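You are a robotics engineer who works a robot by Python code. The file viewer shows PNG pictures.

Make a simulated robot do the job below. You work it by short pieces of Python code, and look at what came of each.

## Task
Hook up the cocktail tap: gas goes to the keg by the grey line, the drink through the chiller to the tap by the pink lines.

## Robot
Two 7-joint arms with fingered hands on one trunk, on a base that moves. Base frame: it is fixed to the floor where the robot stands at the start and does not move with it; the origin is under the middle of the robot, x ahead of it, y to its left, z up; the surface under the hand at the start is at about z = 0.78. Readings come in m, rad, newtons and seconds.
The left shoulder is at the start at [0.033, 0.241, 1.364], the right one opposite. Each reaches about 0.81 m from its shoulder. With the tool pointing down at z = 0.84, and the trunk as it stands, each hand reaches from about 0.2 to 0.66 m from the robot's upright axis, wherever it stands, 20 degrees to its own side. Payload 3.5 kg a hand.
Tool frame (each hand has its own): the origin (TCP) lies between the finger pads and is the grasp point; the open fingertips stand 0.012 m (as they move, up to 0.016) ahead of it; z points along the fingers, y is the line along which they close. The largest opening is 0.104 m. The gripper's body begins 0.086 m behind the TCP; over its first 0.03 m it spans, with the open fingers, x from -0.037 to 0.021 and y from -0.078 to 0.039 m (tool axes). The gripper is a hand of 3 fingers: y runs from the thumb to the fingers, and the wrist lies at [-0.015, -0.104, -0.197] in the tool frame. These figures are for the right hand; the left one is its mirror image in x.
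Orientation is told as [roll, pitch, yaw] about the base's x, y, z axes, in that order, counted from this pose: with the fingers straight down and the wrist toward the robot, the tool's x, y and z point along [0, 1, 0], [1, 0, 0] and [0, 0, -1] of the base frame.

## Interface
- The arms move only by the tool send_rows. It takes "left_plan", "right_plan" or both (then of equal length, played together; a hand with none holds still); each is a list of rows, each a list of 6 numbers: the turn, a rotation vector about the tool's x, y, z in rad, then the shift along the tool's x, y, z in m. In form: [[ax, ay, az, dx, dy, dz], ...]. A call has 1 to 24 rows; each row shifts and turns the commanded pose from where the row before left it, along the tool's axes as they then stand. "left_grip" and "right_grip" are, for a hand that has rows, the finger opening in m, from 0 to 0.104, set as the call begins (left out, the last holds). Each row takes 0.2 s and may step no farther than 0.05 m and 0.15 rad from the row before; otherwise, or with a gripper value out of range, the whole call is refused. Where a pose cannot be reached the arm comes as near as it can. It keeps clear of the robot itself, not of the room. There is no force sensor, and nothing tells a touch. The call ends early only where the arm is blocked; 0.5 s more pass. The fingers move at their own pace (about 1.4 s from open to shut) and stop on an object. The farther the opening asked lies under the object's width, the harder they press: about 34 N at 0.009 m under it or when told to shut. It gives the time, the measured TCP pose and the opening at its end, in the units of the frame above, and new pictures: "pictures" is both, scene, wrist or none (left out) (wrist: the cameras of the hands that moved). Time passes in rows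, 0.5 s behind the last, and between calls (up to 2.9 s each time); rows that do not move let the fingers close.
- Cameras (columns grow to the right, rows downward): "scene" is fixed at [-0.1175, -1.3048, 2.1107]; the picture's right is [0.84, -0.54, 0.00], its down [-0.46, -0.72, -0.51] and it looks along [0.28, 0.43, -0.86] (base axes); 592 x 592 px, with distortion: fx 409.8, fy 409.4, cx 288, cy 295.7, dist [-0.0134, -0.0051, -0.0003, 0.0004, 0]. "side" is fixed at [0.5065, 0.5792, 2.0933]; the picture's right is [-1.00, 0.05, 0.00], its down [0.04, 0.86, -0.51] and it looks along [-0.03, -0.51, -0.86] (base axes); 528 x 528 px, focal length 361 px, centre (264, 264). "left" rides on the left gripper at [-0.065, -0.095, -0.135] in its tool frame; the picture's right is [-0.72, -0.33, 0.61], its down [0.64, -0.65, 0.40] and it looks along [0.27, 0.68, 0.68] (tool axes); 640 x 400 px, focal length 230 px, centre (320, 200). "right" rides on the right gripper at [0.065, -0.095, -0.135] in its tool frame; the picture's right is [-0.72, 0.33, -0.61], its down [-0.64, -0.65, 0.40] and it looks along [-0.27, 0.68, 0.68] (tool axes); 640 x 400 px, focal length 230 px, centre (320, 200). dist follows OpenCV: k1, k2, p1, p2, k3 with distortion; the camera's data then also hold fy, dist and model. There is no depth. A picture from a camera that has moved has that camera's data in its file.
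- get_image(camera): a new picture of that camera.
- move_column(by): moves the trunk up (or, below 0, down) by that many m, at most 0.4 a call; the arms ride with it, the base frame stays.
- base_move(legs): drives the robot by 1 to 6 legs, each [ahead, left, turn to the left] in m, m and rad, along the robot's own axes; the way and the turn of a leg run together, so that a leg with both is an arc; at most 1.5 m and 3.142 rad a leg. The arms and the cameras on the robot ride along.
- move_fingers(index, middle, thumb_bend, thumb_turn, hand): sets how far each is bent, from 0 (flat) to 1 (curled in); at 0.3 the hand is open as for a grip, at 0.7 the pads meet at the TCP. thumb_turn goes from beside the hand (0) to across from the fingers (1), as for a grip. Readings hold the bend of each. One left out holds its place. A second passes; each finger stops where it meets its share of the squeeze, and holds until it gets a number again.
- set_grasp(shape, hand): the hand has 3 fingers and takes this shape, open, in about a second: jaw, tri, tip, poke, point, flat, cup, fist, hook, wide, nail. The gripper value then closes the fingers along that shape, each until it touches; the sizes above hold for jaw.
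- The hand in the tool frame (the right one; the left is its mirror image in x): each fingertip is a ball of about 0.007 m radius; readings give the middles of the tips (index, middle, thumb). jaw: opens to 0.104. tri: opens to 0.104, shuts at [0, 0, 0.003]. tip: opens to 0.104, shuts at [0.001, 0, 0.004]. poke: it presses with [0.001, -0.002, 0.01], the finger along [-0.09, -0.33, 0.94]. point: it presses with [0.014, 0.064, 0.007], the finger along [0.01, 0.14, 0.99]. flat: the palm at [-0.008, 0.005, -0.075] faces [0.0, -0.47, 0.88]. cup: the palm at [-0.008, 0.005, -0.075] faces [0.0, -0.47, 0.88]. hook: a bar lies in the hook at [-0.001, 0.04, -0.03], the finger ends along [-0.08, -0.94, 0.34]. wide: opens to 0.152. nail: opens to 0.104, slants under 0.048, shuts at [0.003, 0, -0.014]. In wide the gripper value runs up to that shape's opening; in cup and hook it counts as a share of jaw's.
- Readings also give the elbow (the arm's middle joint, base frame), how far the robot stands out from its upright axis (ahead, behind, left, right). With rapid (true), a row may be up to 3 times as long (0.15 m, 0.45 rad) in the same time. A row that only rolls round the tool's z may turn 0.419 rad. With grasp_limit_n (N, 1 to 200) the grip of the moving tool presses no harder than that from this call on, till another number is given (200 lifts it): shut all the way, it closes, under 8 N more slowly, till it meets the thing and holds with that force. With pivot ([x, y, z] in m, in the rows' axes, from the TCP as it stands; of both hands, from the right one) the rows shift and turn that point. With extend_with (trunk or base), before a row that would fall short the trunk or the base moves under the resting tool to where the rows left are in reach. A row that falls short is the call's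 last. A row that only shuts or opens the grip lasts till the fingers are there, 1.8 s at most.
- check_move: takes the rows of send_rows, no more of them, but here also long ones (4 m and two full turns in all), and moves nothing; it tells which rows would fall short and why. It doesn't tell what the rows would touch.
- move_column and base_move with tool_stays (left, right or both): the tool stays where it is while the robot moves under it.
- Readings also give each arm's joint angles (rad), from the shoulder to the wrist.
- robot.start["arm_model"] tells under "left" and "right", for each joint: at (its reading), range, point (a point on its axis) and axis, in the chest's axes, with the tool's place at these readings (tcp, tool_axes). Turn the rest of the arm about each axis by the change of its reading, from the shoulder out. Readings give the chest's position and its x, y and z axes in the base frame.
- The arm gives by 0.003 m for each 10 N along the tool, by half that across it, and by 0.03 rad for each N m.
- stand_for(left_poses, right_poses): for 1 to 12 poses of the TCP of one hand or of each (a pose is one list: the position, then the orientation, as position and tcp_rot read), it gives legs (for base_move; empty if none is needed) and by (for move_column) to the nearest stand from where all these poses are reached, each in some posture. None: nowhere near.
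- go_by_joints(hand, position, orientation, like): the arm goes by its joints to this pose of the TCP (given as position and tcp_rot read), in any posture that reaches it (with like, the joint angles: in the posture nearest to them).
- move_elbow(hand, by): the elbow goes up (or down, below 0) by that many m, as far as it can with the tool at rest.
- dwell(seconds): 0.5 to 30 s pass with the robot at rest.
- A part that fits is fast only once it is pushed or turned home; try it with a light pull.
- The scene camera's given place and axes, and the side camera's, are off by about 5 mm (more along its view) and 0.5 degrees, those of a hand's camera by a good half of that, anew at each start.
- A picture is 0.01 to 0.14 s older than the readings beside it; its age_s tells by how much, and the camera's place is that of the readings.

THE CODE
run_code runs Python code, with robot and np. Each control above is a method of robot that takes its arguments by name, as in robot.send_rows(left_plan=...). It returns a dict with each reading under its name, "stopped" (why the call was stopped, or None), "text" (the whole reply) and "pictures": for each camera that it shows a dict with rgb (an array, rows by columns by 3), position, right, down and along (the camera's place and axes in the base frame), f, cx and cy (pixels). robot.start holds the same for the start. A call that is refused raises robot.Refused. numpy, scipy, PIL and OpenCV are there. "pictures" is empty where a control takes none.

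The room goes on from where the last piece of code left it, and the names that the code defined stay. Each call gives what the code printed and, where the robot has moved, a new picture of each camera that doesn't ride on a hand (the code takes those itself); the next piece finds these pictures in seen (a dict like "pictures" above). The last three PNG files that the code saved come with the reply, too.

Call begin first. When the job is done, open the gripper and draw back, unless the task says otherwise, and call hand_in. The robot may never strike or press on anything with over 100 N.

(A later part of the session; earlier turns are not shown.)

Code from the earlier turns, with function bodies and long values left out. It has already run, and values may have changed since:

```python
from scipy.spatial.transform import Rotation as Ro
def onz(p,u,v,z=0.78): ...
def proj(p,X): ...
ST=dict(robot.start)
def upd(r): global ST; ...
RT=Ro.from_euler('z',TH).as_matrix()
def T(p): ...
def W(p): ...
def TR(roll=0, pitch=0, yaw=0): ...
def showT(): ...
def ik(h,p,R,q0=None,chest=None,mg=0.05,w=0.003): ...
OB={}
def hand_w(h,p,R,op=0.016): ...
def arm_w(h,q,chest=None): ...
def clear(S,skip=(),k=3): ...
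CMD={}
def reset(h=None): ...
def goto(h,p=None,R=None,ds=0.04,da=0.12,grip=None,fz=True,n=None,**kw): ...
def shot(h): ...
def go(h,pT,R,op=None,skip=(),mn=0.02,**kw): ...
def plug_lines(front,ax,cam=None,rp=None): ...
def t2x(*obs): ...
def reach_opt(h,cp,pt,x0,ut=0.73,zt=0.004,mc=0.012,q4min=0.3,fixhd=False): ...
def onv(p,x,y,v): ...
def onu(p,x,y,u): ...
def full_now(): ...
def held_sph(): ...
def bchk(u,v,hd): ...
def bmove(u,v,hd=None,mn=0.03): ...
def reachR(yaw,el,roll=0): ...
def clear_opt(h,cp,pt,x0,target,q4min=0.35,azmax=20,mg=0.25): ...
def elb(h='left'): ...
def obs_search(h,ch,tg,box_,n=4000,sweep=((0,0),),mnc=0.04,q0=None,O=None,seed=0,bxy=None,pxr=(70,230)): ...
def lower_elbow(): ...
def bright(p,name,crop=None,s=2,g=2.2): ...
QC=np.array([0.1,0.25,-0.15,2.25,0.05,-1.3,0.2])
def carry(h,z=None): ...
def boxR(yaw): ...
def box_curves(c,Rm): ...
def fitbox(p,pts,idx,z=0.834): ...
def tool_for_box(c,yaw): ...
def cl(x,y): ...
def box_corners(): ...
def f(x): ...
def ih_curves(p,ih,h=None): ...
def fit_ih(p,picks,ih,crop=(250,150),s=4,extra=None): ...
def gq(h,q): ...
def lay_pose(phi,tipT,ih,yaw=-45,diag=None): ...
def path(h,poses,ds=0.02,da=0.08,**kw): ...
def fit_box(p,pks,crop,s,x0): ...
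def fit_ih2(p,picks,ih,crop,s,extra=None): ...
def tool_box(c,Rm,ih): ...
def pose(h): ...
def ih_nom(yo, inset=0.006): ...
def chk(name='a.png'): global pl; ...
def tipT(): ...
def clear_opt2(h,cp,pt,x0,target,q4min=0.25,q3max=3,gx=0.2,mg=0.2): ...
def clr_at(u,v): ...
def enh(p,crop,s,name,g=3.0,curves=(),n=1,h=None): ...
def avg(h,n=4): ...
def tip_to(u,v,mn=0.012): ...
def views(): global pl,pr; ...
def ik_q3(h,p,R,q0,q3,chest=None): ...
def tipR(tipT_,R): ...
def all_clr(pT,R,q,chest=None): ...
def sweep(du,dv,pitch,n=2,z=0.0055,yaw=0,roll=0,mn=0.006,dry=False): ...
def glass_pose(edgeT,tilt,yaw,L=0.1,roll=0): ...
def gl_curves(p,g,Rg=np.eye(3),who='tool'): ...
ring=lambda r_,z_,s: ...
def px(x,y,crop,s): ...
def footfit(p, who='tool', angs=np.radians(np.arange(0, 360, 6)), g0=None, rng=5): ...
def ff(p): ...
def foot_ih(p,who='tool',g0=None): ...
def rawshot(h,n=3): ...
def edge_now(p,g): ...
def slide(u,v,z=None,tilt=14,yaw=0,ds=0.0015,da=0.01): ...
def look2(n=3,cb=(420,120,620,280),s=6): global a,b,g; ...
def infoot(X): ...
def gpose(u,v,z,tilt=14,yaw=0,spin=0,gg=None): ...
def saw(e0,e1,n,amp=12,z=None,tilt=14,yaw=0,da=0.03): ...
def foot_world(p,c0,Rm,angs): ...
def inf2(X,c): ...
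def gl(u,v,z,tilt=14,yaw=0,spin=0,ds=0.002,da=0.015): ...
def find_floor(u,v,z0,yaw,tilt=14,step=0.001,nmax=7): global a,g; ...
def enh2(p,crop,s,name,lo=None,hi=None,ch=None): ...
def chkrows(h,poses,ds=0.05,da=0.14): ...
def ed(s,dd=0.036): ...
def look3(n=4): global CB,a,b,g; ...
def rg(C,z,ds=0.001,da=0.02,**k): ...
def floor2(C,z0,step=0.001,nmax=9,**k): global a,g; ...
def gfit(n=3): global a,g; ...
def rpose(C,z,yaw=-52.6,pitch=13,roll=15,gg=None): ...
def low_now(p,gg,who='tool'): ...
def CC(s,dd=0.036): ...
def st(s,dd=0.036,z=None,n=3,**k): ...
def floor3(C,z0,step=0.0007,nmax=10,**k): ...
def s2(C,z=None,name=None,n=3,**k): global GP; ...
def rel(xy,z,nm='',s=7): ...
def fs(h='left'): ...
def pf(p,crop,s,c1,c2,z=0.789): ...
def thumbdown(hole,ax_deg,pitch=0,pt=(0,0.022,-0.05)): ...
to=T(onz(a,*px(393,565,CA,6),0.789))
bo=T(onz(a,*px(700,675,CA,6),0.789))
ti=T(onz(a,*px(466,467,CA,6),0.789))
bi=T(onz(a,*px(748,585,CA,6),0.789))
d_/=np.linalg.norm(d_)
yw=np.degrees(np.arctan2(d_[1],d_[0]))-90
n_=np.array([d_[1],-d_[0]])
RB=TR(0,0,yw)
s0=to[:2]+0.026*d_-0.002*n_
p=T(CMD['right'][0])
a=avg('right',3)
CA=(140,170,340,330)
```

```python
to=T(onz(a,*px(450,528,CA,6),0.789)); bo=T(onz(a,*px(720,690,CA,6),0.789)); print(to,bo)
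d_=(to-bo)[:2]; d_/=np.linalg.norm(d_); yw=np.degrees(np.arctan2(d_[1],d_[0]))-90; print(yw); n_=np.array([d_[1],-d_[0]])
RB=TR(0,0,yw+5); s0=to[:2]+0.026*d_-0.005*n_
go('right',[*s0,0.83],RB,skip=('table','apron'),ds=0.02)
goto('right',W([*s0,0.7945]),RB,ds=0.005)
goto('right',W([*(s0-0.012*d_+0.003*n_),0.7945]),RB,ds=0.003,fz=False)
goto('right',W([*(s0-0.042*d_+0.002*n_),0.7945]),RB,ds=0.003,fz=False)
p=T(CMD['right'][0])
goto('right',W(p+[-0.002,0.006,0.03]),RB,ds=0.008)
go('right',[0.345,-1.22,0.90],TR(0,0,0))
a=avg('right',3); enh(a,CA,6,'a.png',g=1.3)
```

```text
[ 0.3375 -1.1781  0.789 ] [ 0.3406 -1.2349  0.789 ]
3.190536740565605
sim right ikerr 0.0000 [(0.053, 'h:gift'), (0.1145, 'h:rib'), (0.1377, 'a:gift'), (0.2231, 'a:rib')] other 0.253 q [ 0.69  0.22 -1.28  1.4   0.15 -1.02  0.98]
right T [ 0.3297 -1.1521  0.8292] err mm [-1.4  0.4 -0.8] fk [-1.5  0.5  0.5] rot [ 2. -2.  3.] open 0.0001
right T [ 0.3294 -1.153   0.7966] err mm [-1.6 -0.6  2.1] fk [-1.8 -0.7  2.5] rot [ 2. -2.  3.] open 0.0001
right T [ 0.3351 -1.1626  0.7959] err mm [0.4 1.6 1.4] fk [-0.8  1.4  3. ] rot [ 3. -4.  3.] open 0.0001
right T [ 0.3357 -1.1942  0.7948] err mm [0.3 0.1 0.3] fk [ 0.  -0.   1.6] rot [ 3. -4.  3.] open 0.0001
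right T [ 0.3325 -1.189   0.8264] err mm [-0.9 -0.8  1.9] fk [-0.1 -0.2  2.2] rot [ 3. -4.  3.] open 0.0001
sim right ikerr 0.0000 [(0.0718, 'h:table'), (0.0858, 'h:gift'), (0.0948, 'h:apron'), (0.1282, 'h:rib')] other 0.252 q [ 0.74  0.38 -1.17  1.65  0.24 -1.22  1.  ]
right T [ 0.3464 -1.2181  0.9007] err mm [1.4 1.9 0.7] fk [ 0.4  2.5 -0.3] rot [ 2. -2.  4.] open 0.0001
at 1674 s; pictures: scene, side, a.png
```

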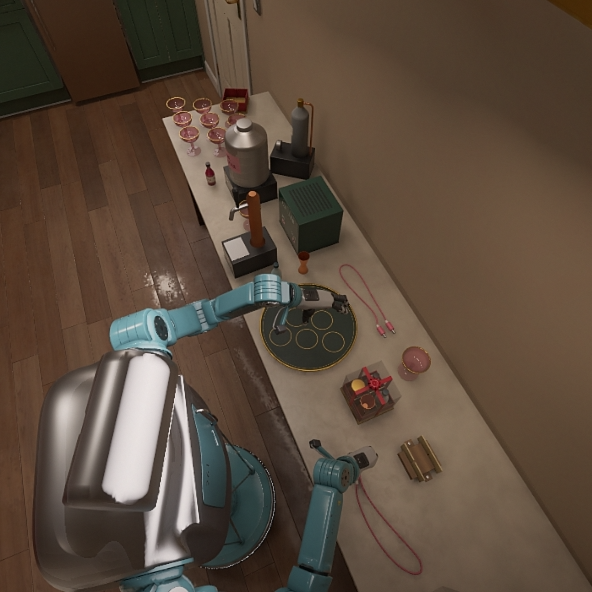

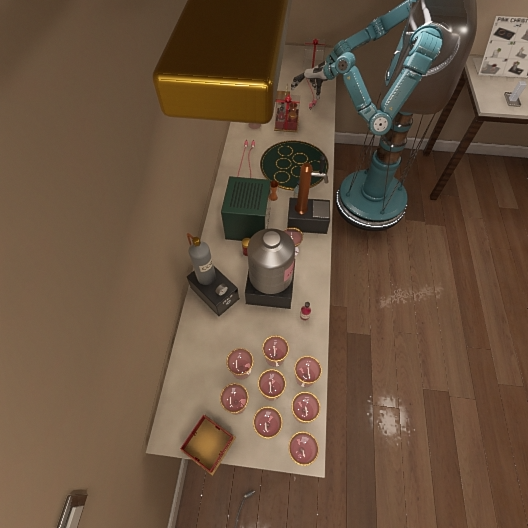

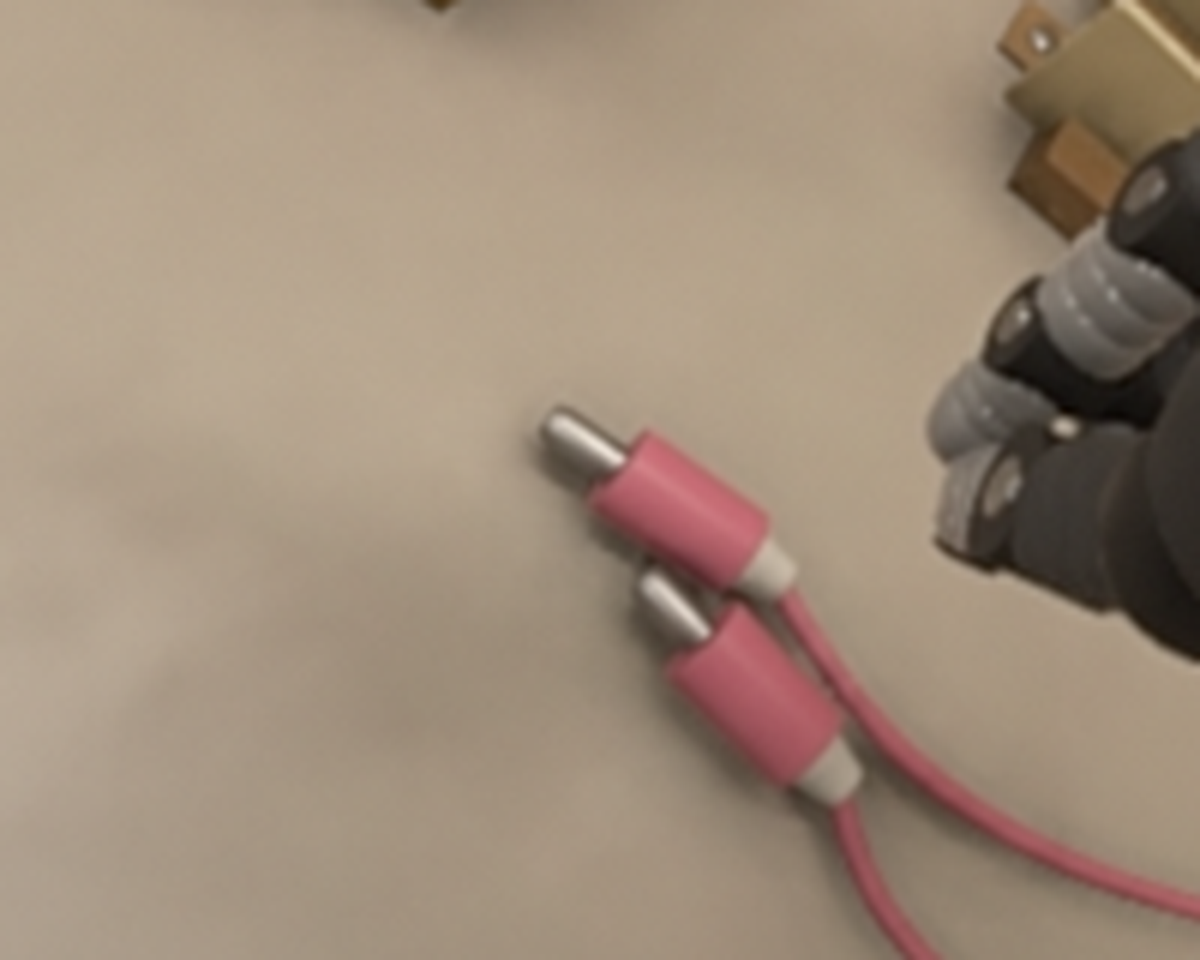

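```python
ti=T(onz(a,*px(546,422,CA,6),0.789)); bi=T(onz(a,*px(788,585,CA,6),0.789)); to=T(onz(a,*px(648,578,CA,6),0.789)); print(ti,bi,to)
d_=(ti-bi)[:2]; d_/=np.linalg.norm(d_); n_=np.array([d_[1],-d_[0]]); yw=np.degrees(np.arctan2(d_[1],d_[0]))-90; print(yw,(to-ti)[:2]@d_,(to-ti)[:2]@n_)
RB=TR(0,0,yw); s0=ti[:2]-0.010*d_-0.03*n_
go('right',[*s0,0.83],RB,skip=('table','apron'),ds=0.02)
goto('right',W([*s0,0.7935]),RB,ds=0.005)
goto('right',W([*(s0+0.045*n_),0.7935]),RB,ds=0.003,fz=False)
p=T(CMD['right'][0])
goto('right',W(p+[-0.006,0.0,0.03]),RB,ds=0.008)
go('right',[0.355,-1.23,0.90],TR(0,0,0))
a=avg('right',3); enh(a,CA,6,'a.png',g=1.3)
```

```text
[ 0.3621 -1.1776  0.789 ] [ 0.3641 -1.234   0.789 ] [ 0.3494 -1.2096  0.789 ]
1.999677329833716 -0.031509187919397816 -0.013789299405586824
sim right ikerr 0.0000 [(0.0769, 'h:gift'), (0.1072, 'h:rib'), (0.1508, 'a:gift'), (0.2218, 'a:rib')] other 0.263 q [ 0.67  0.29 -1.25  1.45  0.12 -1.06  1.05]
right T [ 0.3304 -1.1885  0.8286] err mm [-2.1  0.2 -1.4] fk [-2.4  1.5 -1.3] rot [ 2.  3. -1.] open 0.0001
right T [ 0.3313 -1.1875  0.7952] err mm [-1.2  1.1  1.7] fk [-1.2  1.2  1.8] rot [ 3.  3. -1.] open 0.0001
right T [ 0.3763 -1.1869  0.7962] err mm [-1.2  0.2  2.7] fk [-1.6  2.9  2.3] rot [ 2.  3. -1.] open 0.0001
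right T [ 0.371  -1.1848  0.8247] err mm [-0.4  2.2  1.2] fk [-0.5  2.8  2.1] rot [ 2.  1. -1.] open 0.0001
sim right ikerr 0.0000 [(0.071, 'h:table'), (0.0799, 'h:gift'), (0.0931, 'h:rib'), (0.1512, 'a:gift')] other 0.260 q [ 0.78  0.4  -1.18  1.62  0.28 -1.19  0.99]
right T [ 0.354  -1.2302  0.9006] err mm [-1.  -0.2  0.6] fk [-3.6 -0.1  1.8] rot [ 3. -6.  3.] open 0.0001
at 1687 s; pictures: scene, side, a.png
```

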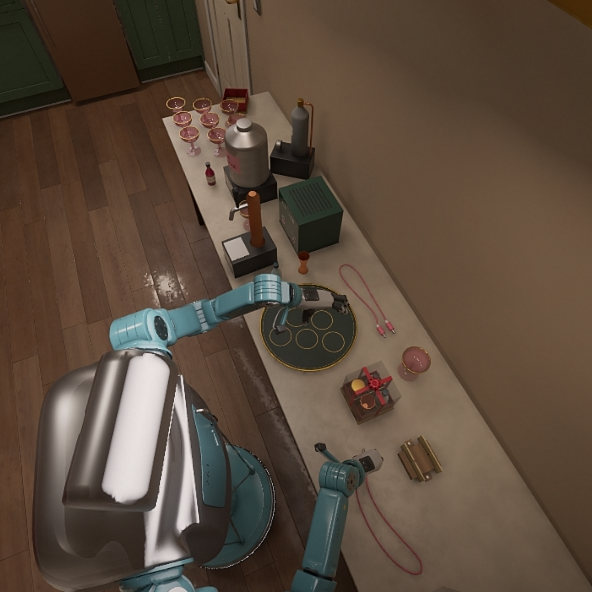

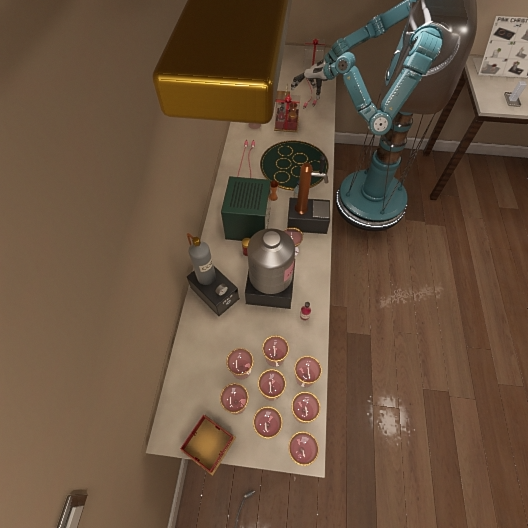

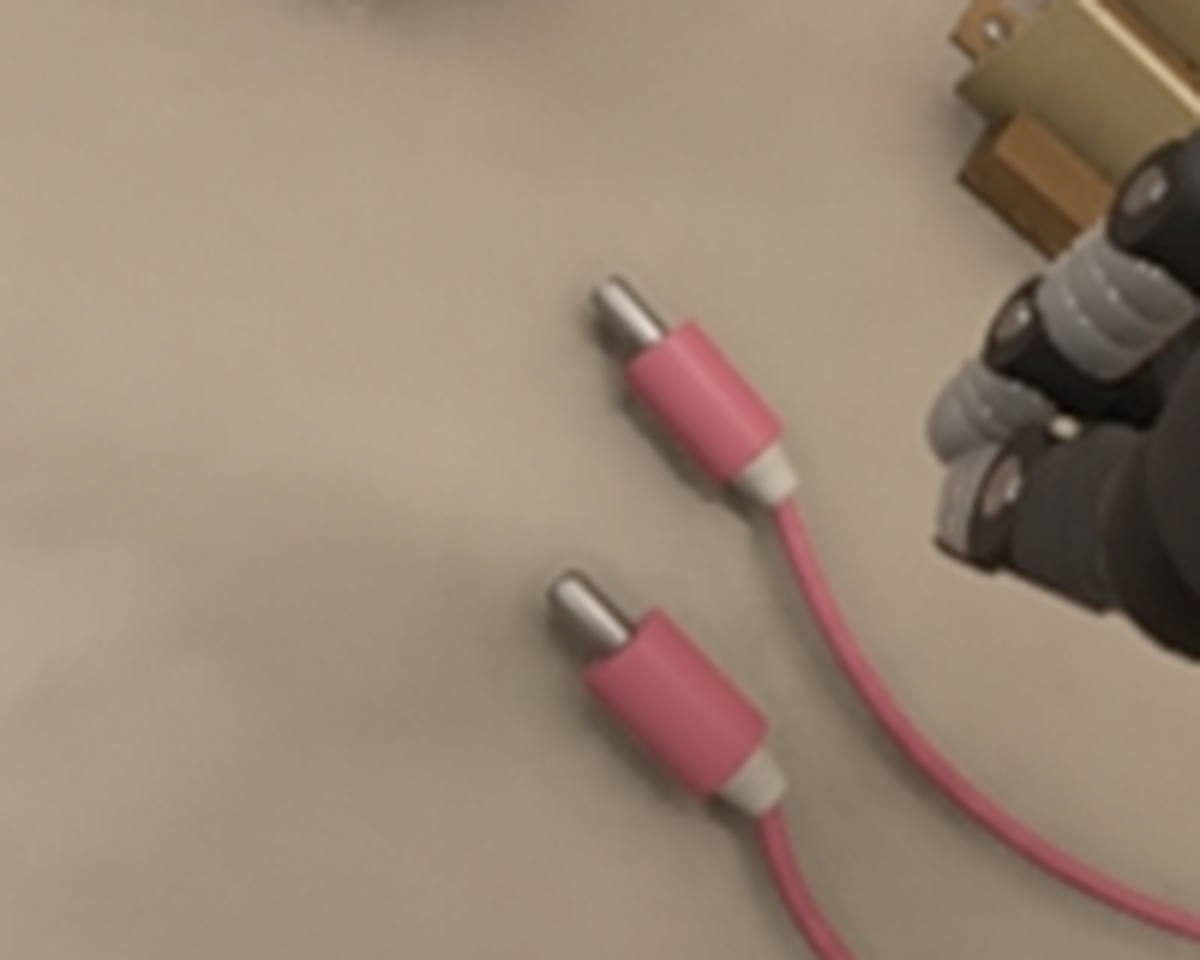

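```python
showT()
print(list(OB.keys()))
```

```text
left T [ 0.4002 -0.8604  1.1027] rpy [ -0.2 -15.1 -10.1] open 0.0982 q [0.307, 0.522, 0.016, 2.244, 0.429, -1.529, 0.3] elb [ 0.0715 -0.7156  1.0777]
right T [ 0.354  -1.2302  0.9006] rpy [ 0.2 -0.3  0.2] open 0.0001 q [0.778, 0.41, -1.189, 1.628, 0.283, -1.187, 0.995] elb [ 0.0567 -1.4522  1.1119]
base (array([-0.12  , -1.0767]), -0.167) chest [-0.1046 -1.0833  1.3246] t 1686.0
['table', 'wall', 'kegb', 'keg', 'kegn', 'gasb', 'gas', 'gauge', 'pipe', 'chil', 'tapb', 'tower', 'spout', 'glassR', 'bottle', 'jar', 'jigger', 'sbottle', 'gift', 'tray', 'rib', 'g0', 'g1', 'g2', 'g3', 'g4', 'g5', 'g6', 'g7', 'switch', 'round', 'booth', 't2', 't3', 'cab', 'legFL', 'legBL', 'apron', 'wall3', 'k_base', 'k_prop', 'k_rack', 'k_card', 'k_trees', 'k_disc', 'k_sp', 'wallS', 'cover', 'bow', 'dframe', 'dhandle', 'line', 'rbox', 'glassM']
at 1687 s; pictures: none, as the robot has not moved
```

```python
from PIL import Image
r=robot.get_image(camera='scene'); Image.fromarray(r['pictures']['scene']['rgb']).resize((1184,1184),Image.LANCZOS).save('sc.png')
a=shot('right'); b=shot('left')
```

```text
at 1690 s; pictures: sc.png
```

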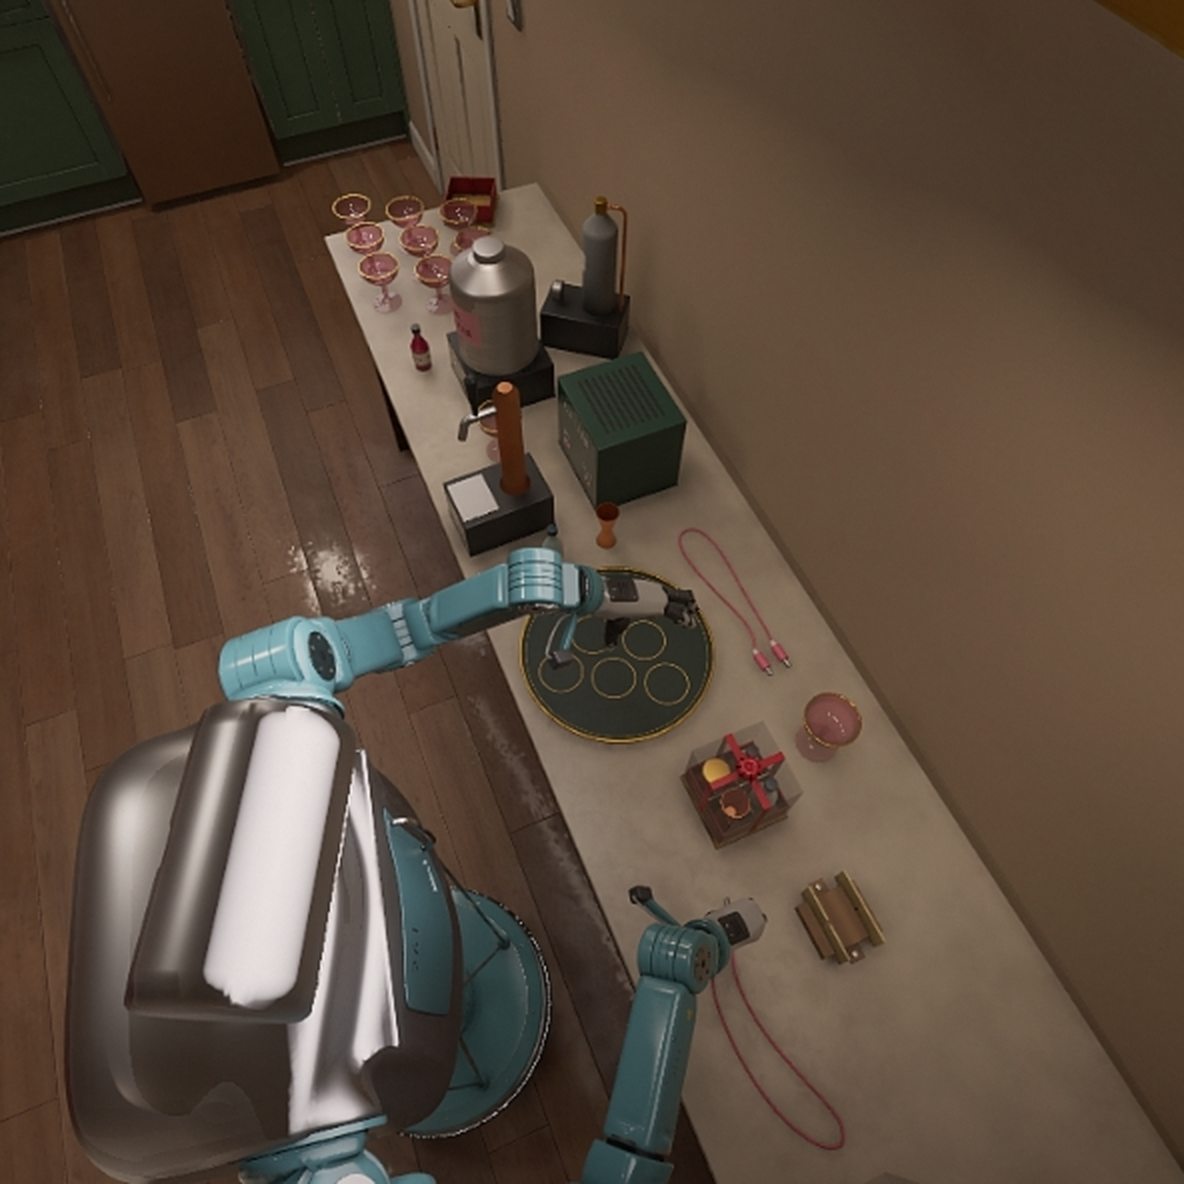

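```python
a=avg('right',3)
CA=(140,170,340,330)
pts={'tip':(603,283),'f1':(628,372),'f2':(692,322),'r1':(722,482),'r2':(781,428),'boot':(785,497),'otip':(562,582),'oboot':(772,800)}
P={k:T(onz(a,*px(x,y,CA,6),0.789)) for k,(x,y) in pts.items()}
for k in P: print(k,P[k].round(4))
fr=(P['f1']+P['f2'])/2; rr=(P['r1']+P['r2'])/2; ax=(P['tip']-P['boot']); ax/=np.linalg.norm(ax); print(fr,rr,np.degrees(np.arctan2(ax[1],ax[0])),np.linalg.norm(fr-rr))
L=plug_lines(fr,ax,a)
enh(a,CA,6,'a.png',g=1.5,curves=[[W(x) for x in c] for c in L])
enh(a,(0,0,640,400),2,'b.png',g=1.5)
```

```text
tip [ 0.3992 -1.1816  0.789 ]
f1 [ 0.3871 -1.196   0.789 ]
f2 [ 0.4045 -1.2004  0.789 ]
r1 [ 0.3803 -1.2235  0.789 ]
r2 [ 0.3976 -1.228   0.789 ]
boot [ 0.3858 -1.2362  0.789 ]
otip [ 0.3472 -1.2086  0.789 ]
oboot [ 0.3363 -1.2631  0.789 ]
[ 0.3958 -1.1982  0.789 ] [ 0.3889 -1.2258  0.789 ] 76.1588715197044 0.02842589018572646
at 1693 s; pictures: a.png, b.png
```

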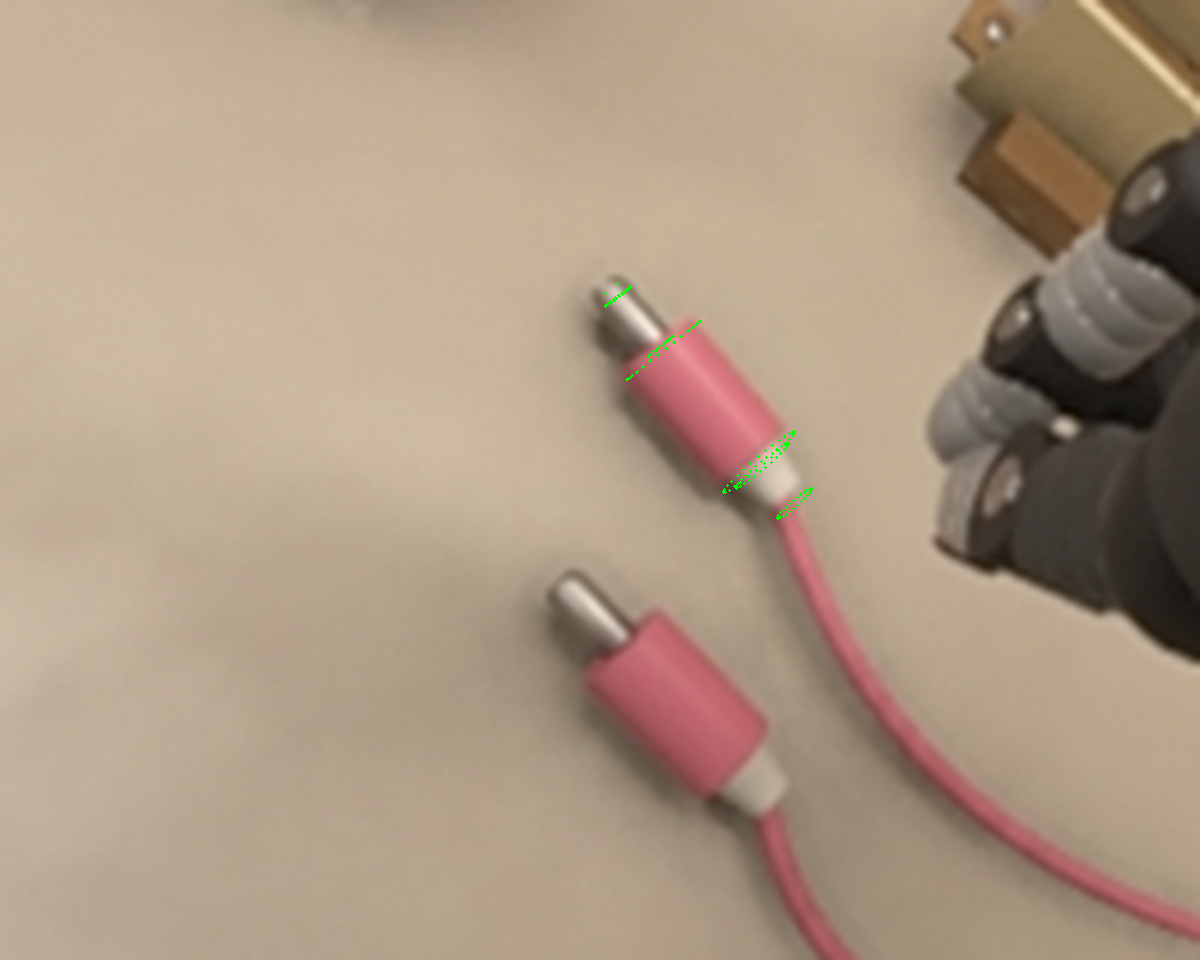

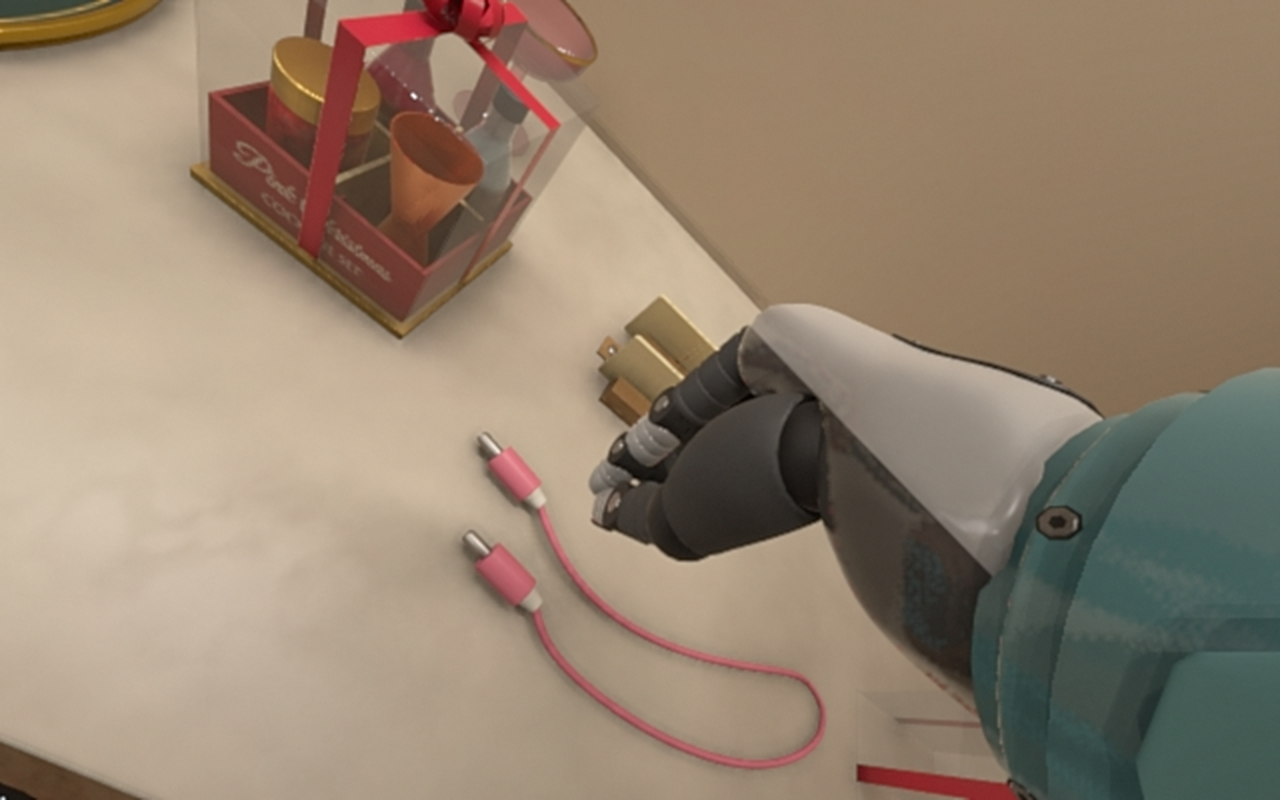

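```python
PB=(fr+rr)/2; PB[2]=0.789
RL=TR(0,0,-14)
def thumbup(h,hole,ax_deg,pitch=0,pt=(0,0.0,-0.035)):
    if h=='right': return thumbdown(hole,ax_deg,pitch,pt)
    zd=np.radians(ax_deg-41); z=np.array([np.cos(zd),np.sin(zd),0]); x=np.array([0,0,-1.]); y=np.cross(z,x)
    Rt=np.stack([x,y,z],1); ax=np.array([-np.sin(np.radians(ax_deg)),np.cos(np.radians(ax_deg)),0])
    Rt=Ro.from_rotvec(ax*np.radians(pitch)).as_matrix()@Rt
    return np.array(hole)-Rt@np.array(pt),RT@Rt
for p,R in [((PB[0],PB[1],0.793),RL),((0.38,-1.25,1.1),TR(0,-15,-25)),((0.38,-1.25,1.28),TR(0,-25,-25)),((0.40,-1.22,1.28),TR(0,-35,-30))]:
    q,e=ik('left',W(np.array(p)),R,np.array(ST['left_joint angles']),mg=0.1); print('L',p,q.round(2),'%.4f'%e, clear(np.vstack([hand_w('left',W(np.array(p)),R,0.03),arm_w('left',q)])))
for ax_ in (0,15,30,45):
  for pit in (0,15):
    p,R=thumbup('right',(0.38,-1.27,1.0),ax_,pit)
    q,e=ik('right',W(p),R,QC,mg=0.1); print('R',ax_,pit,q.round(2),'%.4f'%e, clear(np.vstack([hand_w('right',W(p),R,0.1),arm_w('right',q)])))
for yw in (30,45,60):
  for z in (1.05,1.3):
    p=np.array([0.38,-1.25,z]);R=TR(0,-15,yw)
    q,e=ik('right',W(p),R,QC,mg=0.1); print('Rpd',yw,z,q.round(2),'%.4f'%e)
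for ax_ in (-15,-30,-45,-60):
    p,R=thumbup('left',(0.38,-1.25,1.05),ax_,0,(0,0.02,-0.05))
    q,e=ik('left',W(p),R,QC,mg=0.1); print('Lh',ax_,q.round(2),'%.4f'%e, clear(np.vstack([hand_w('left',W(p),R,0.1),arm_w('left',q)])))
```

```text
L (np.float64(0.3923712198363176), np.float64(-1.2120003363516645), 0.793) [ 0.71 -0.3  -0.77  0.53 -0.26 -0.74  0.92] 0.0007 [(0.0016, 'table'), (0.0246, 'apron'), (0.0337, 'rib')]
L (0.38, -1.25, 1.1) [ 0.71 -0.24 -0.71  1.63 -0.17 -1.47  0.49] 0.0001 [(0.2152, 'gift'), (0.275, 'rib'), (0.2802, 'table')]
L (0.38, -1.25, 1.28) [ 1.06 -0.3  -0.65  1.72 -0.08 -1.71  0.49] 0.0001 [(0.2996, 'gift'), (0.3539, 'table'), (0.3785, 'tray')]
L (0.4, -1.22, 1.28) [ 0.93 -0.17 -0.6   1.89 -0.04 -1.51  0.38] 0.0001 [(0.274, 'gift'), (0.3146, 'table'), (0.3318, 'tray')]
R 0 0 [ 0.08  0.   -0.26  1.51  0.68  0.04  0.9 ] 0.0002 [(0.1227, 'gift'), (0.1549, 'rib'), (0.1586, 'table')]
R 0 15 [ 0.05 -0.3   0.04  1.69  0.4  -0.47  0.86] 0.0001 [(0.1241, 'gift'), (0.1397, 'rib'), (0.1846, 'table')]
R 15 0 [ 0.27  0.38 -0.63  1.46  0.71  0.14  1.31] 0.0003 [(0.1334, 'gift'), (0.1538, 'rib'), (0.1577, 'table')]
R 15 15 [ 0.13 -0.25  0.15  1.64  0.79 -0.75  0.48] 0.0001 [(0.1346, 'gift'), (0.139, 'rib'), (0.1846, 'table')]
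R 30 0 [ 0.3  -0.29  0.45  1.32  1.27 -1.1  -0.14] 0.0002 [(0.1474, 'gift'), (0.1527, 'rib'), (0.1571, 'table')]
R 30 15 [ 0.25 -0.2   0.25  1.51  0.97 -1.04  0.28] 0.0001 [(0.1395, 'rib'), (0.1465, 'gift'), (0.1846, 'table')]
R 45 0 [ 0.46 -0.19  0.49  1.1   1.25 -1.36 -0.18] 0.0002 [(0.1272, 'cover'), (0.1358, 'gift'), (0.1518, 'rib')]
R 45 15 [ 0.41 -0.14  0.32  1.31  1.05 -1.31  0.13] 0.0001 [(0.1318, 'gift'), (0.1411, 'rib'), (0.1556, 'cover')]
Rpd 30 1.05 [ 0.51  0.16 -0.29  1.85  0.56 -1.34 -0.23] 0.0001
Rpd 30 1.3 [ 1.14  0.04 -0.19  1.8   0.66 -1.91 -0.01] 0.0001
Rpd 45 1.05 [ 0.57  0.15 -0.22  1.71  0.8  -1.41 -0.53] 0.0001
Rpd 45 1.3 [ 1.17  0.05 -0.12  1.67  0.85 -1.9  -0.23] 0.0001
Rpd 60 1.05 [ 0.66  0.11 -0.15  1.52  0.95 -1.55 -0.84] 0.0001
Rpd 60 1.3 [ 1.23  0.07 -0.11  1.48  1.05 -1.91 -0.45] 0.0001
Lh -15 [ 0.29 -0.3  -0.7   1.28 -1.43 -0.58  2.9 ] 0.0131 [(0.1502, 'gift'), (0.2044, 'rib'), (0.2109, 'table')]
Lh -30 [ 0.22 -0.3  -0.51  1.34 -1.22 -0.14  2.61] 0.0020 [(0.1437, 'gift'), (0.2046, 'rib'), (0.2092, 'table')]
Lh -45 [ 0.22 -0.3  -0.35  1.37  1.16 -0.31  0.2 ] 0.0003 [(0.1347, 'gift'), (0.205, 'rib'), (0.2074, 'table')]
Lh -60 [ 0.3  -0.3  -0.2   1.3   1.29 -0.69  0.06] 0.0002 [(0.1157, 'gift'), (0.2049, 'rib'), (0.2072, 'table')]
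at 1693 s; pictures: none, as the robot has not moved
```

```python
go('right',np.array([0.33,-1.33,1.06]),TR(0,-15,0))
r=upd(robot.move_elbow(hand='right',by=-0.2)); reset(); showT()
bmove(-0.11,-1.28)
showT()
for p,R in [((PB[0],PB[1],0.793),RL),((0.38,-1.25,1.28),TR(0,-25,-25))]:
    q,e=ik('left',W(np.array(p)),R,np.array(ST['left_joint angles']),mg=0.1); print('L',p,q.round(2),'%.4f'%e, clear(np.vstack([hand_w('left',W(np.array(p)),R,0.03),arm_w('left',q)])))
for ax_ in (15,30,45):
  for pit in (0,15):
    p,R=thumbup('right',(0.38,-1.32,1.0),ax_,pit)
    q,e=ik('right',W(p),R,QC,mg=0.1); print('R',ax_,pit,q.round(2),'%.4f'%e, clear(np.vstack([hand_w('right',W(p),R,0.1),arm_w('right',q)])))
for ax_ in (-15,-30,-45,-60):
    p,R=thumbup('left',(0.38,-1.32,1.05),ax_,0,(0,0.02,-0.05))
    q,e=ik('left',W(p),R,QC,mg=0.1); print('Lh',ax_,q.round(2),'%.4f'%e, clear(np.vstack([hand_w('left',W(p),R,0.1),arm_w('left',q)])))
```

```text
sim right ikerr 0.0000 [(0.1288, 'h:gift'), (0.1354, 'h:table'), (0.1427, 'h:rib'), (0.2195, 'a:gift')] other 0.264 q [ 0.82  0.85 -1.    2.18  0.36 -1.26  1.01]
right T [ 0.3267 -1.3282  1.0612] err mm [-3.3  1.8  1.2] fk [-1.9  2.3  2.4] rot [-0.  3.  7.] open 0.0001
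left T [ 0.4003 -0.8604  1.1027] rpy [ -0.2 -15.1 -10.1] open 0.0982 q [0.311, 0.524, 0.016, 2.244, 0.429, -1.531, 0.3] elb [ 0.0742 -0.7137  1.0743]
right T [ 0.3265 -1.3281  1.0609] rpy [ -0.1 -15.   -0.1] open 0.0001 q [0.302, 0.166, -0.213, 2.206, 0.124, -1.501, 0.162] elb [-0.0303 -1.3828  1.0372]
base (array([-0.1199, -1.0768]), -0.169) chest [-0.1033 -1.0829  1.3232] t 1698.6
bchk [(0.145, 'bow'), (0.1475, 'cover'), (0.1683, 'gift')]
base [-0.1116 -1.2875] -9.5
left T [ 0.4102 -1.0673  1.1012] rpy [ -0.2 -15.  -10.1] open 0.0982 q [0.311, 0.524, 0.016, 2.246, 0.429, -1.531, 0.3] elb [ 0.0816 -0.9229  1.0788]
right T [ 0.3359 -1.5347  1.0611] rpy [  0.1 -15.1  -0.2] open 0.0001 q [0.302, 0.168, -0.215, 2.206, 0.124, -1.501, 0.164] elb [-0.0198 -1.5869  1.0395]
base (array([-0.1116, -1.2875]), -0.165) chest [-0.093  -1.2895  1.3219] t 1700.9
L (np.float64(0.3923712198363176), np.float64(-1.2120003363516645), 0.793) [ 0.24  0.13 -0.38  1.4  -0.02 -0.91  0.34] 0.0001 [(0.0016, 'table'), (0.0246, 'apron'), (0.0337, 'rib')]
L (0.38, -1.25, 1.28) [ 0.99  0.27 -0.41  2.28  0.43 -1.91  0.51] 0.0001 [(0.2547, 'gift'), (0.3282, 'table'), (0.3515, 'apron')]
R 15 0 [ 0.14 -0.1  -0.52  1.41  0.64  0.05  0.89] 0.0002 [(0.154, 'rib'), (0.1577, 'table'), (0.1711, 'gift')]
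R 15 15 [ 0.05 -0.3  -0.3   1.59  0.24 -0.42  1.04] 0.0001 [(0.139, 'rib'), (0.172, 'gift'), (0.1846, 'table')]
R 30 0 [ 0.41  0.21 -0.9   1.36  0.68  0.13  1.3 ] 0.0003 [(0.1284, 'cover'), (0.1529, 'rib'), (0.1572, 'table')]
R 30 15 [ 0.13 -0.3  -0.16  1.54  0.74 -0.69  0.51] 0.0001 [(0.1395, 'rib'), (0.1554, 'cover'), (0.1846, 'table')]
R 45 0 [ 0.28 -0.3   0.03  1.22  1.35 -0.95 -0.15] 0.0002 [(0.087, 'cover'), (0.1335, 'bow'), (0.1518, 'rib')]
R 45 15 [ 0.26 -0.3  -0.03  1.42  0.92 -1.    0.27] 0.0001 [(0.1217, 'cover'), (0.1411, 'rib'), (0.1555, 'bow')]
Lh -15 [-0.08 -0.3  -0.29  1.72 -0.83 -0.12  2.07] 0.0016 [(0.2018, 'gift'), (0.2044, 'rib'), (0.2091, 'table')]
Lh -30 [-0.04 -0.18 -0.24  1.77  0.82 -0.27  0.56] 0.0002 [(0.1935, 'gift'), (0.2046, 'rib'), (0.2072, 'table')]
Lh -45 [ 0.01 -0.3   0.02  1.74  1.15 -0.76  0.16] 0.0001 [(0.1677, 'gift'), (0.2051, 'rib'), (0.2071, 'table')]
Lh -60 [ 0.14 -0.3   0.17  1.63  1.21 -1.14  0.11] 0.0001 [(0.1336, 'gift'), (0.2049, 'rib'), (0.2061, 'table')]
at 1701 s; pictures: scene, side
```

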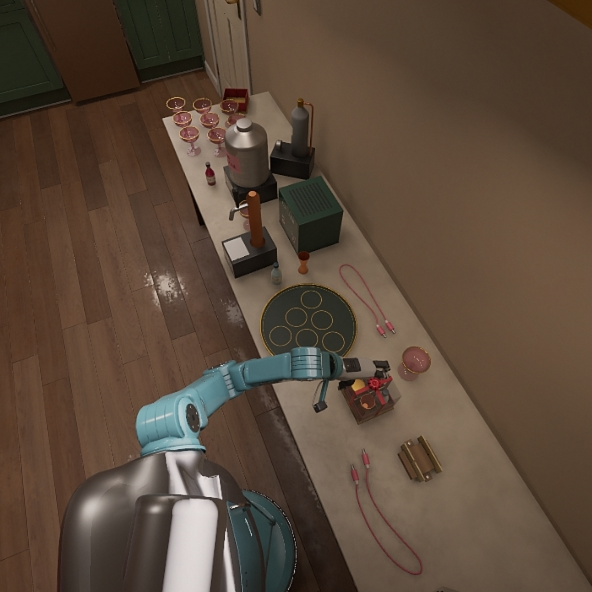

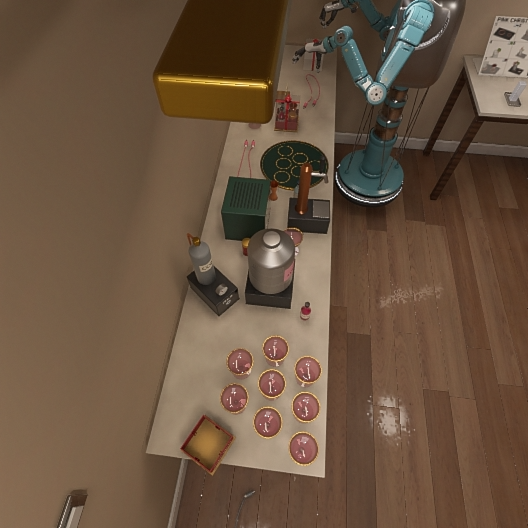

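```python
go('left',np.array([PB[0],PB[1],0.98]),RL,op=0.034)
go('left',np.array([PB[0],PB[1],0.825]),RL,ds=0.02)
robot.dwell(seconds=0.5)
b=avg('left',2); a=shot('right'); fs('left')
c=proj(b,W(PB)); CB=(int(c[0])-80,int(c[1])-70,int(c[0])+80,int(c[1])+70); print(CB)
enh(b,CB,7,'b.png',g=1.5,curves=[[W(x) for x in c] for c in plug_lines(fr,ax,b)])
enh(a,(0,0,640,400),2,'a.png',g=1.5)
```

```text
sim left ikerr 0.0000 [(0.0991, 'h:gift'), (0.1513, 'h:rib'), (0.1886, 'h:table'), (0.1982, 'a:gift')] other 0.181 q [ 0.4   0.24 -0.41  1.94  0.13 -1.54  0.4 ]
left T [ 0.393  -1.2133  0.9808] err mm [ 0.6 -1.3  0.8] fk [ 0.6 -0.1  0.3] rot [4. 1. 3.] open 0.0357
sim left ikerr 0.0000 [(0.0336, 'h:table'), (0.0397, 'h:rib'), (0.0566, 'h:apron'), (0.0748, 'h:gift')] other 0.188 q [ 0.27  0.21 -0.47  1.52  0.03 -1.02  0.44]
left T [ 0.3898 -1.2087  0.8246] err mm [-2.6  3.3 -0.4] fk [-2.   3.7 -0.3] rot [ 2. -1. -1.] open 0.0322
jaw 0.0322 [0.57, 0.57, 0.58, 1.0] [[-0.0058, 0.0241, 0.0035], [0.0114, 0.0238, 0.0039], [-0.0001, -0.0248, 0.0041]]
(273, 183, 433, 323)
at 1709 s; pictures: scene, side, b.png, a.png
```

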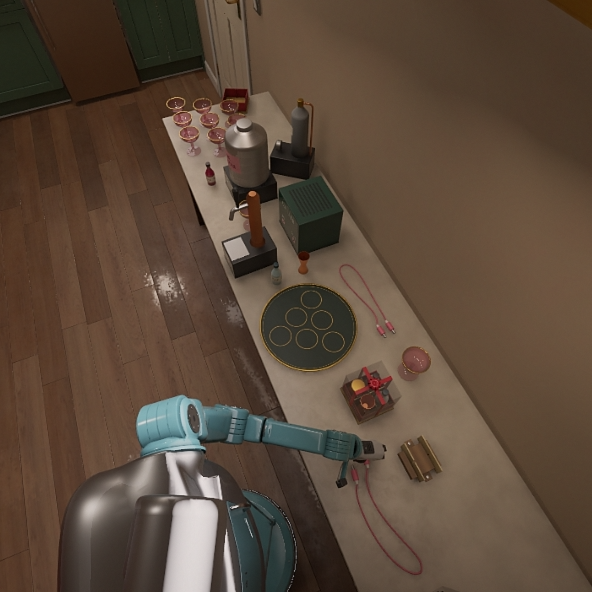

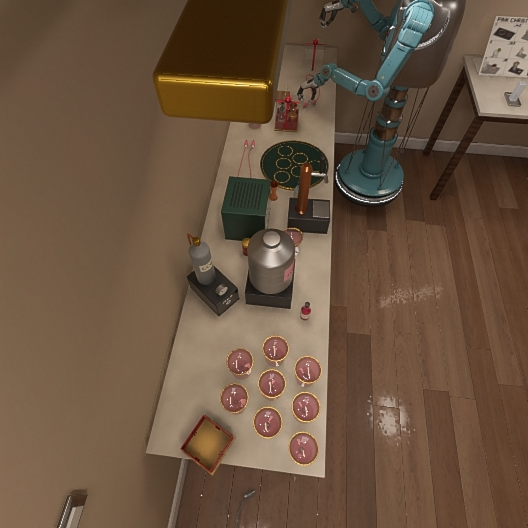

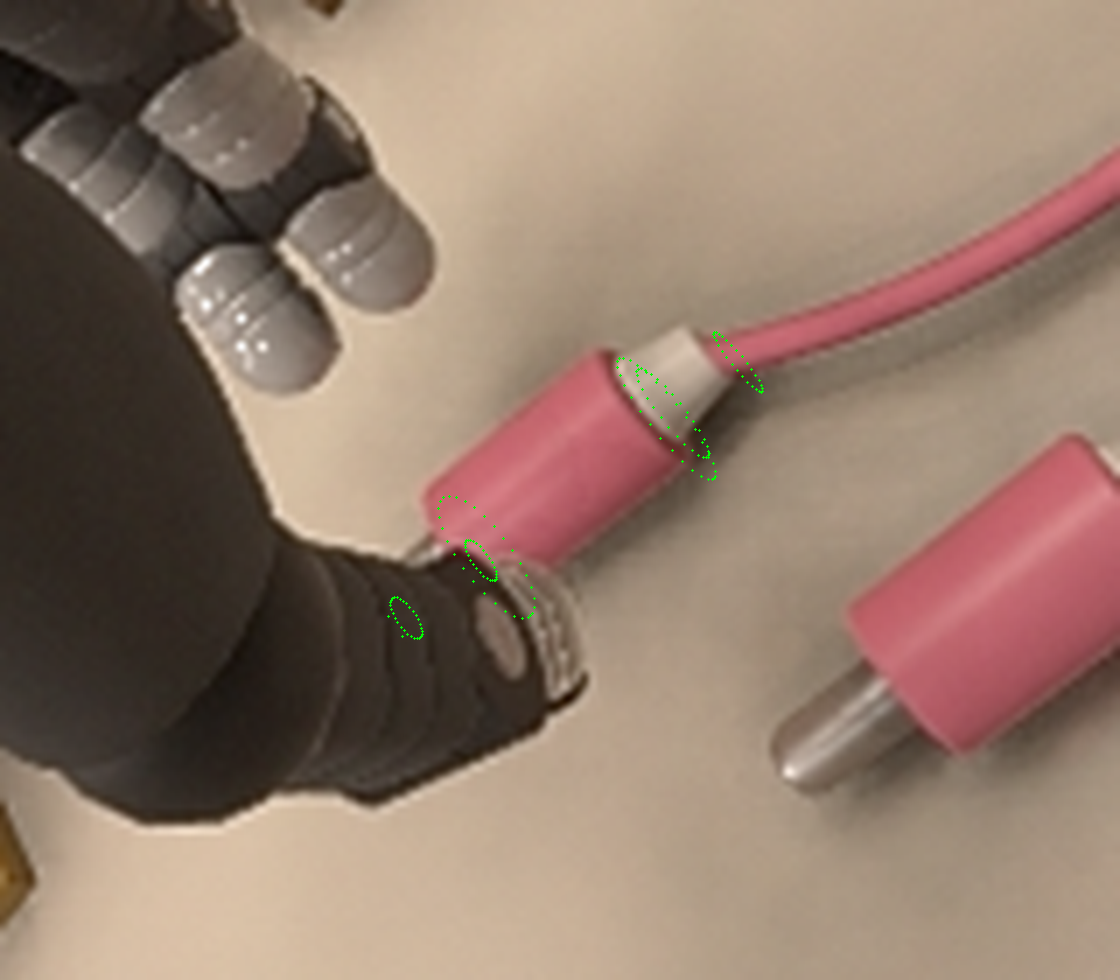

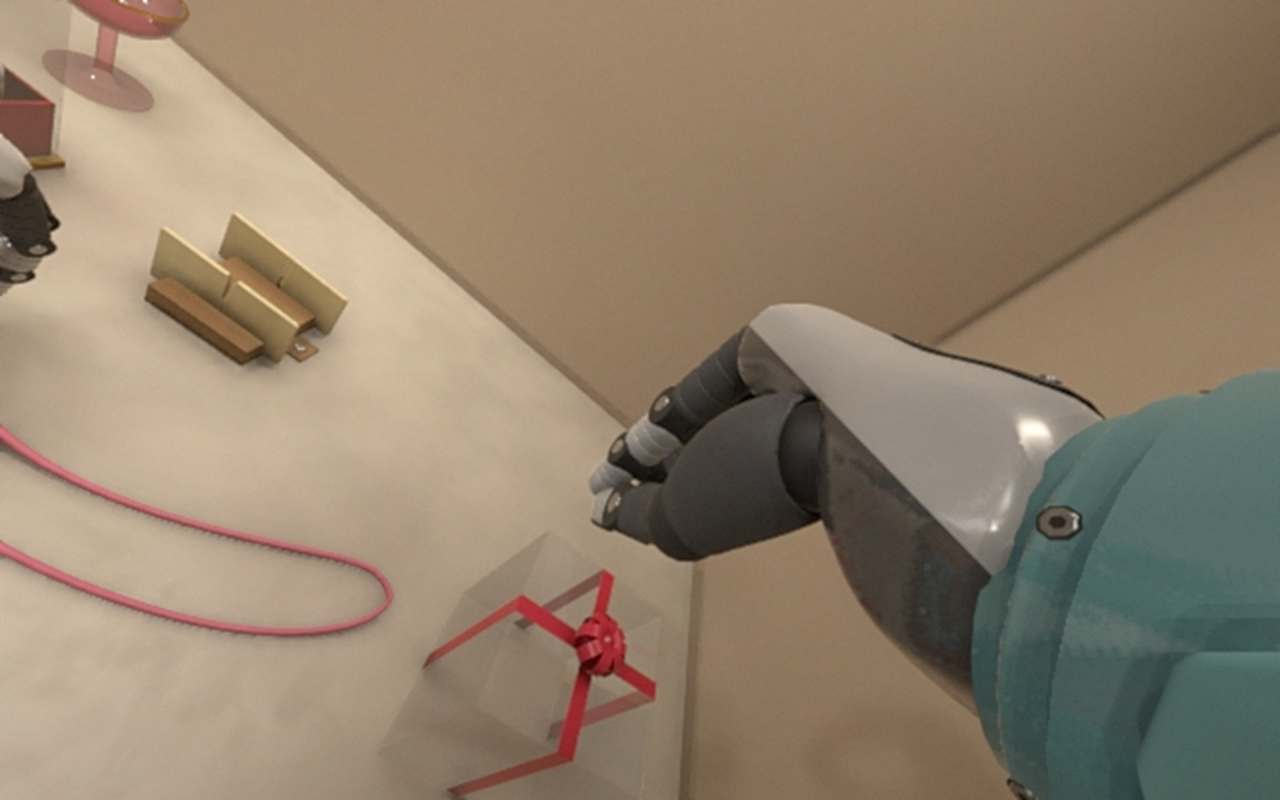

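```python
c1=T(onz(b,*px(558,477,CB,7),0.789)); print(c1, c1-PB)
e1=T(onz(b,*px(600,350,CB,7),0.792))-T(onz(b,*px(422,497,CB,7),0.792)); print(np.degrees(np.arctan2(-e1[1],-e1[0])))
PB=c1.copy()
tgt=PB-T(RL@np.array([0.002,0,0])); tgt[2]=0.803
goto('left',W(tgt),RL,ds=0.005)
tgt[2]=0.7935
goto('left',W(tgt),RL,ds=0.002,fz=False)
b=shot('left')
upd(robot.send_rows(left_plan=[[0]*6]*6,left_grip=0.0,grasp_limit_n=7)); fs('left')
upd(robot.dwell(seconds=1.0)); fs('left')
upd(robot.send_rows(left_plan=[[0]*6]*3,left_grip=0.0,grasp_limit_n=14)); fs('left')
b=shot('left'); showT()
c=proj(b,W(PB)); CB=(int(c[0])-80,int(c[1])-70,int(c[0])+80,int(c[1])+70)
enh(b,CB,7,'b.png',g=1.5)
```

```text
[ 0.3949 -1.2129  0.789 ] [ 0.0025 -0.0009 -0.    ]
77.32166907756225
left T [ 0.3949 -1.2145  0.803 ] err mm [0.5 0.4 0. ] fk [-0.2  2.4 -1.2] rot [3. 0. 3.] open 0.0322
left T [ 0.3941 -1.2139  0.7926] err mm [-0.3  0.9 -0.9] fk [-1.   1.6 -1.1] rot [1. 1. 3.] open 0.0322
jaw 0.012 [0.66, 0.66, 0.65, 1.0] [[-0.0059, 0.0124, 0.004], [0.011, 0.0138, 0.0041], [0.0002, -0.0158, 0.0031]]
jaw 0.012 [0.66, 0.66, 0.65, 1.0] [[-0.0059, 0.0124, 0.004], [0.011, 0.0138, 0.0041], [0.0002, -0.0158, 0.0031]]
jaw 0.0121 [0.66, 0.66, 0.64, 1.0] [[-0.005, 0.0123, 0.0036], [0.0109, 0.0121, 0.0037], [-0.0004, -0.015, 0.0033]]
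left T [ 0.3943 -1.2142  0.7928] rpy [  0.1   0.1 -13.8] open 0.0121 q [0.291, 0.216, -0.522, 1.389, 0.016, -0.909, 0.489] elb [ 0.0682 -1.0229  1.0356]
right T [ 0.3357 -1.5345  1.0615] rpy [  0.1 -15.1  -0.2] open 0.0001 q [0.302, 0.168, -0.215, 2.208, 0.124, -1.503, 0.164] elb [-0.0235 -1.5875  1.041 ]
base (array([-0.1116, -1.288 ]), -0.165) chest [-0.0936 -1.2881  1.322 ] t 1718.7
at 1719 s; pictures: scene, side, b.png
```

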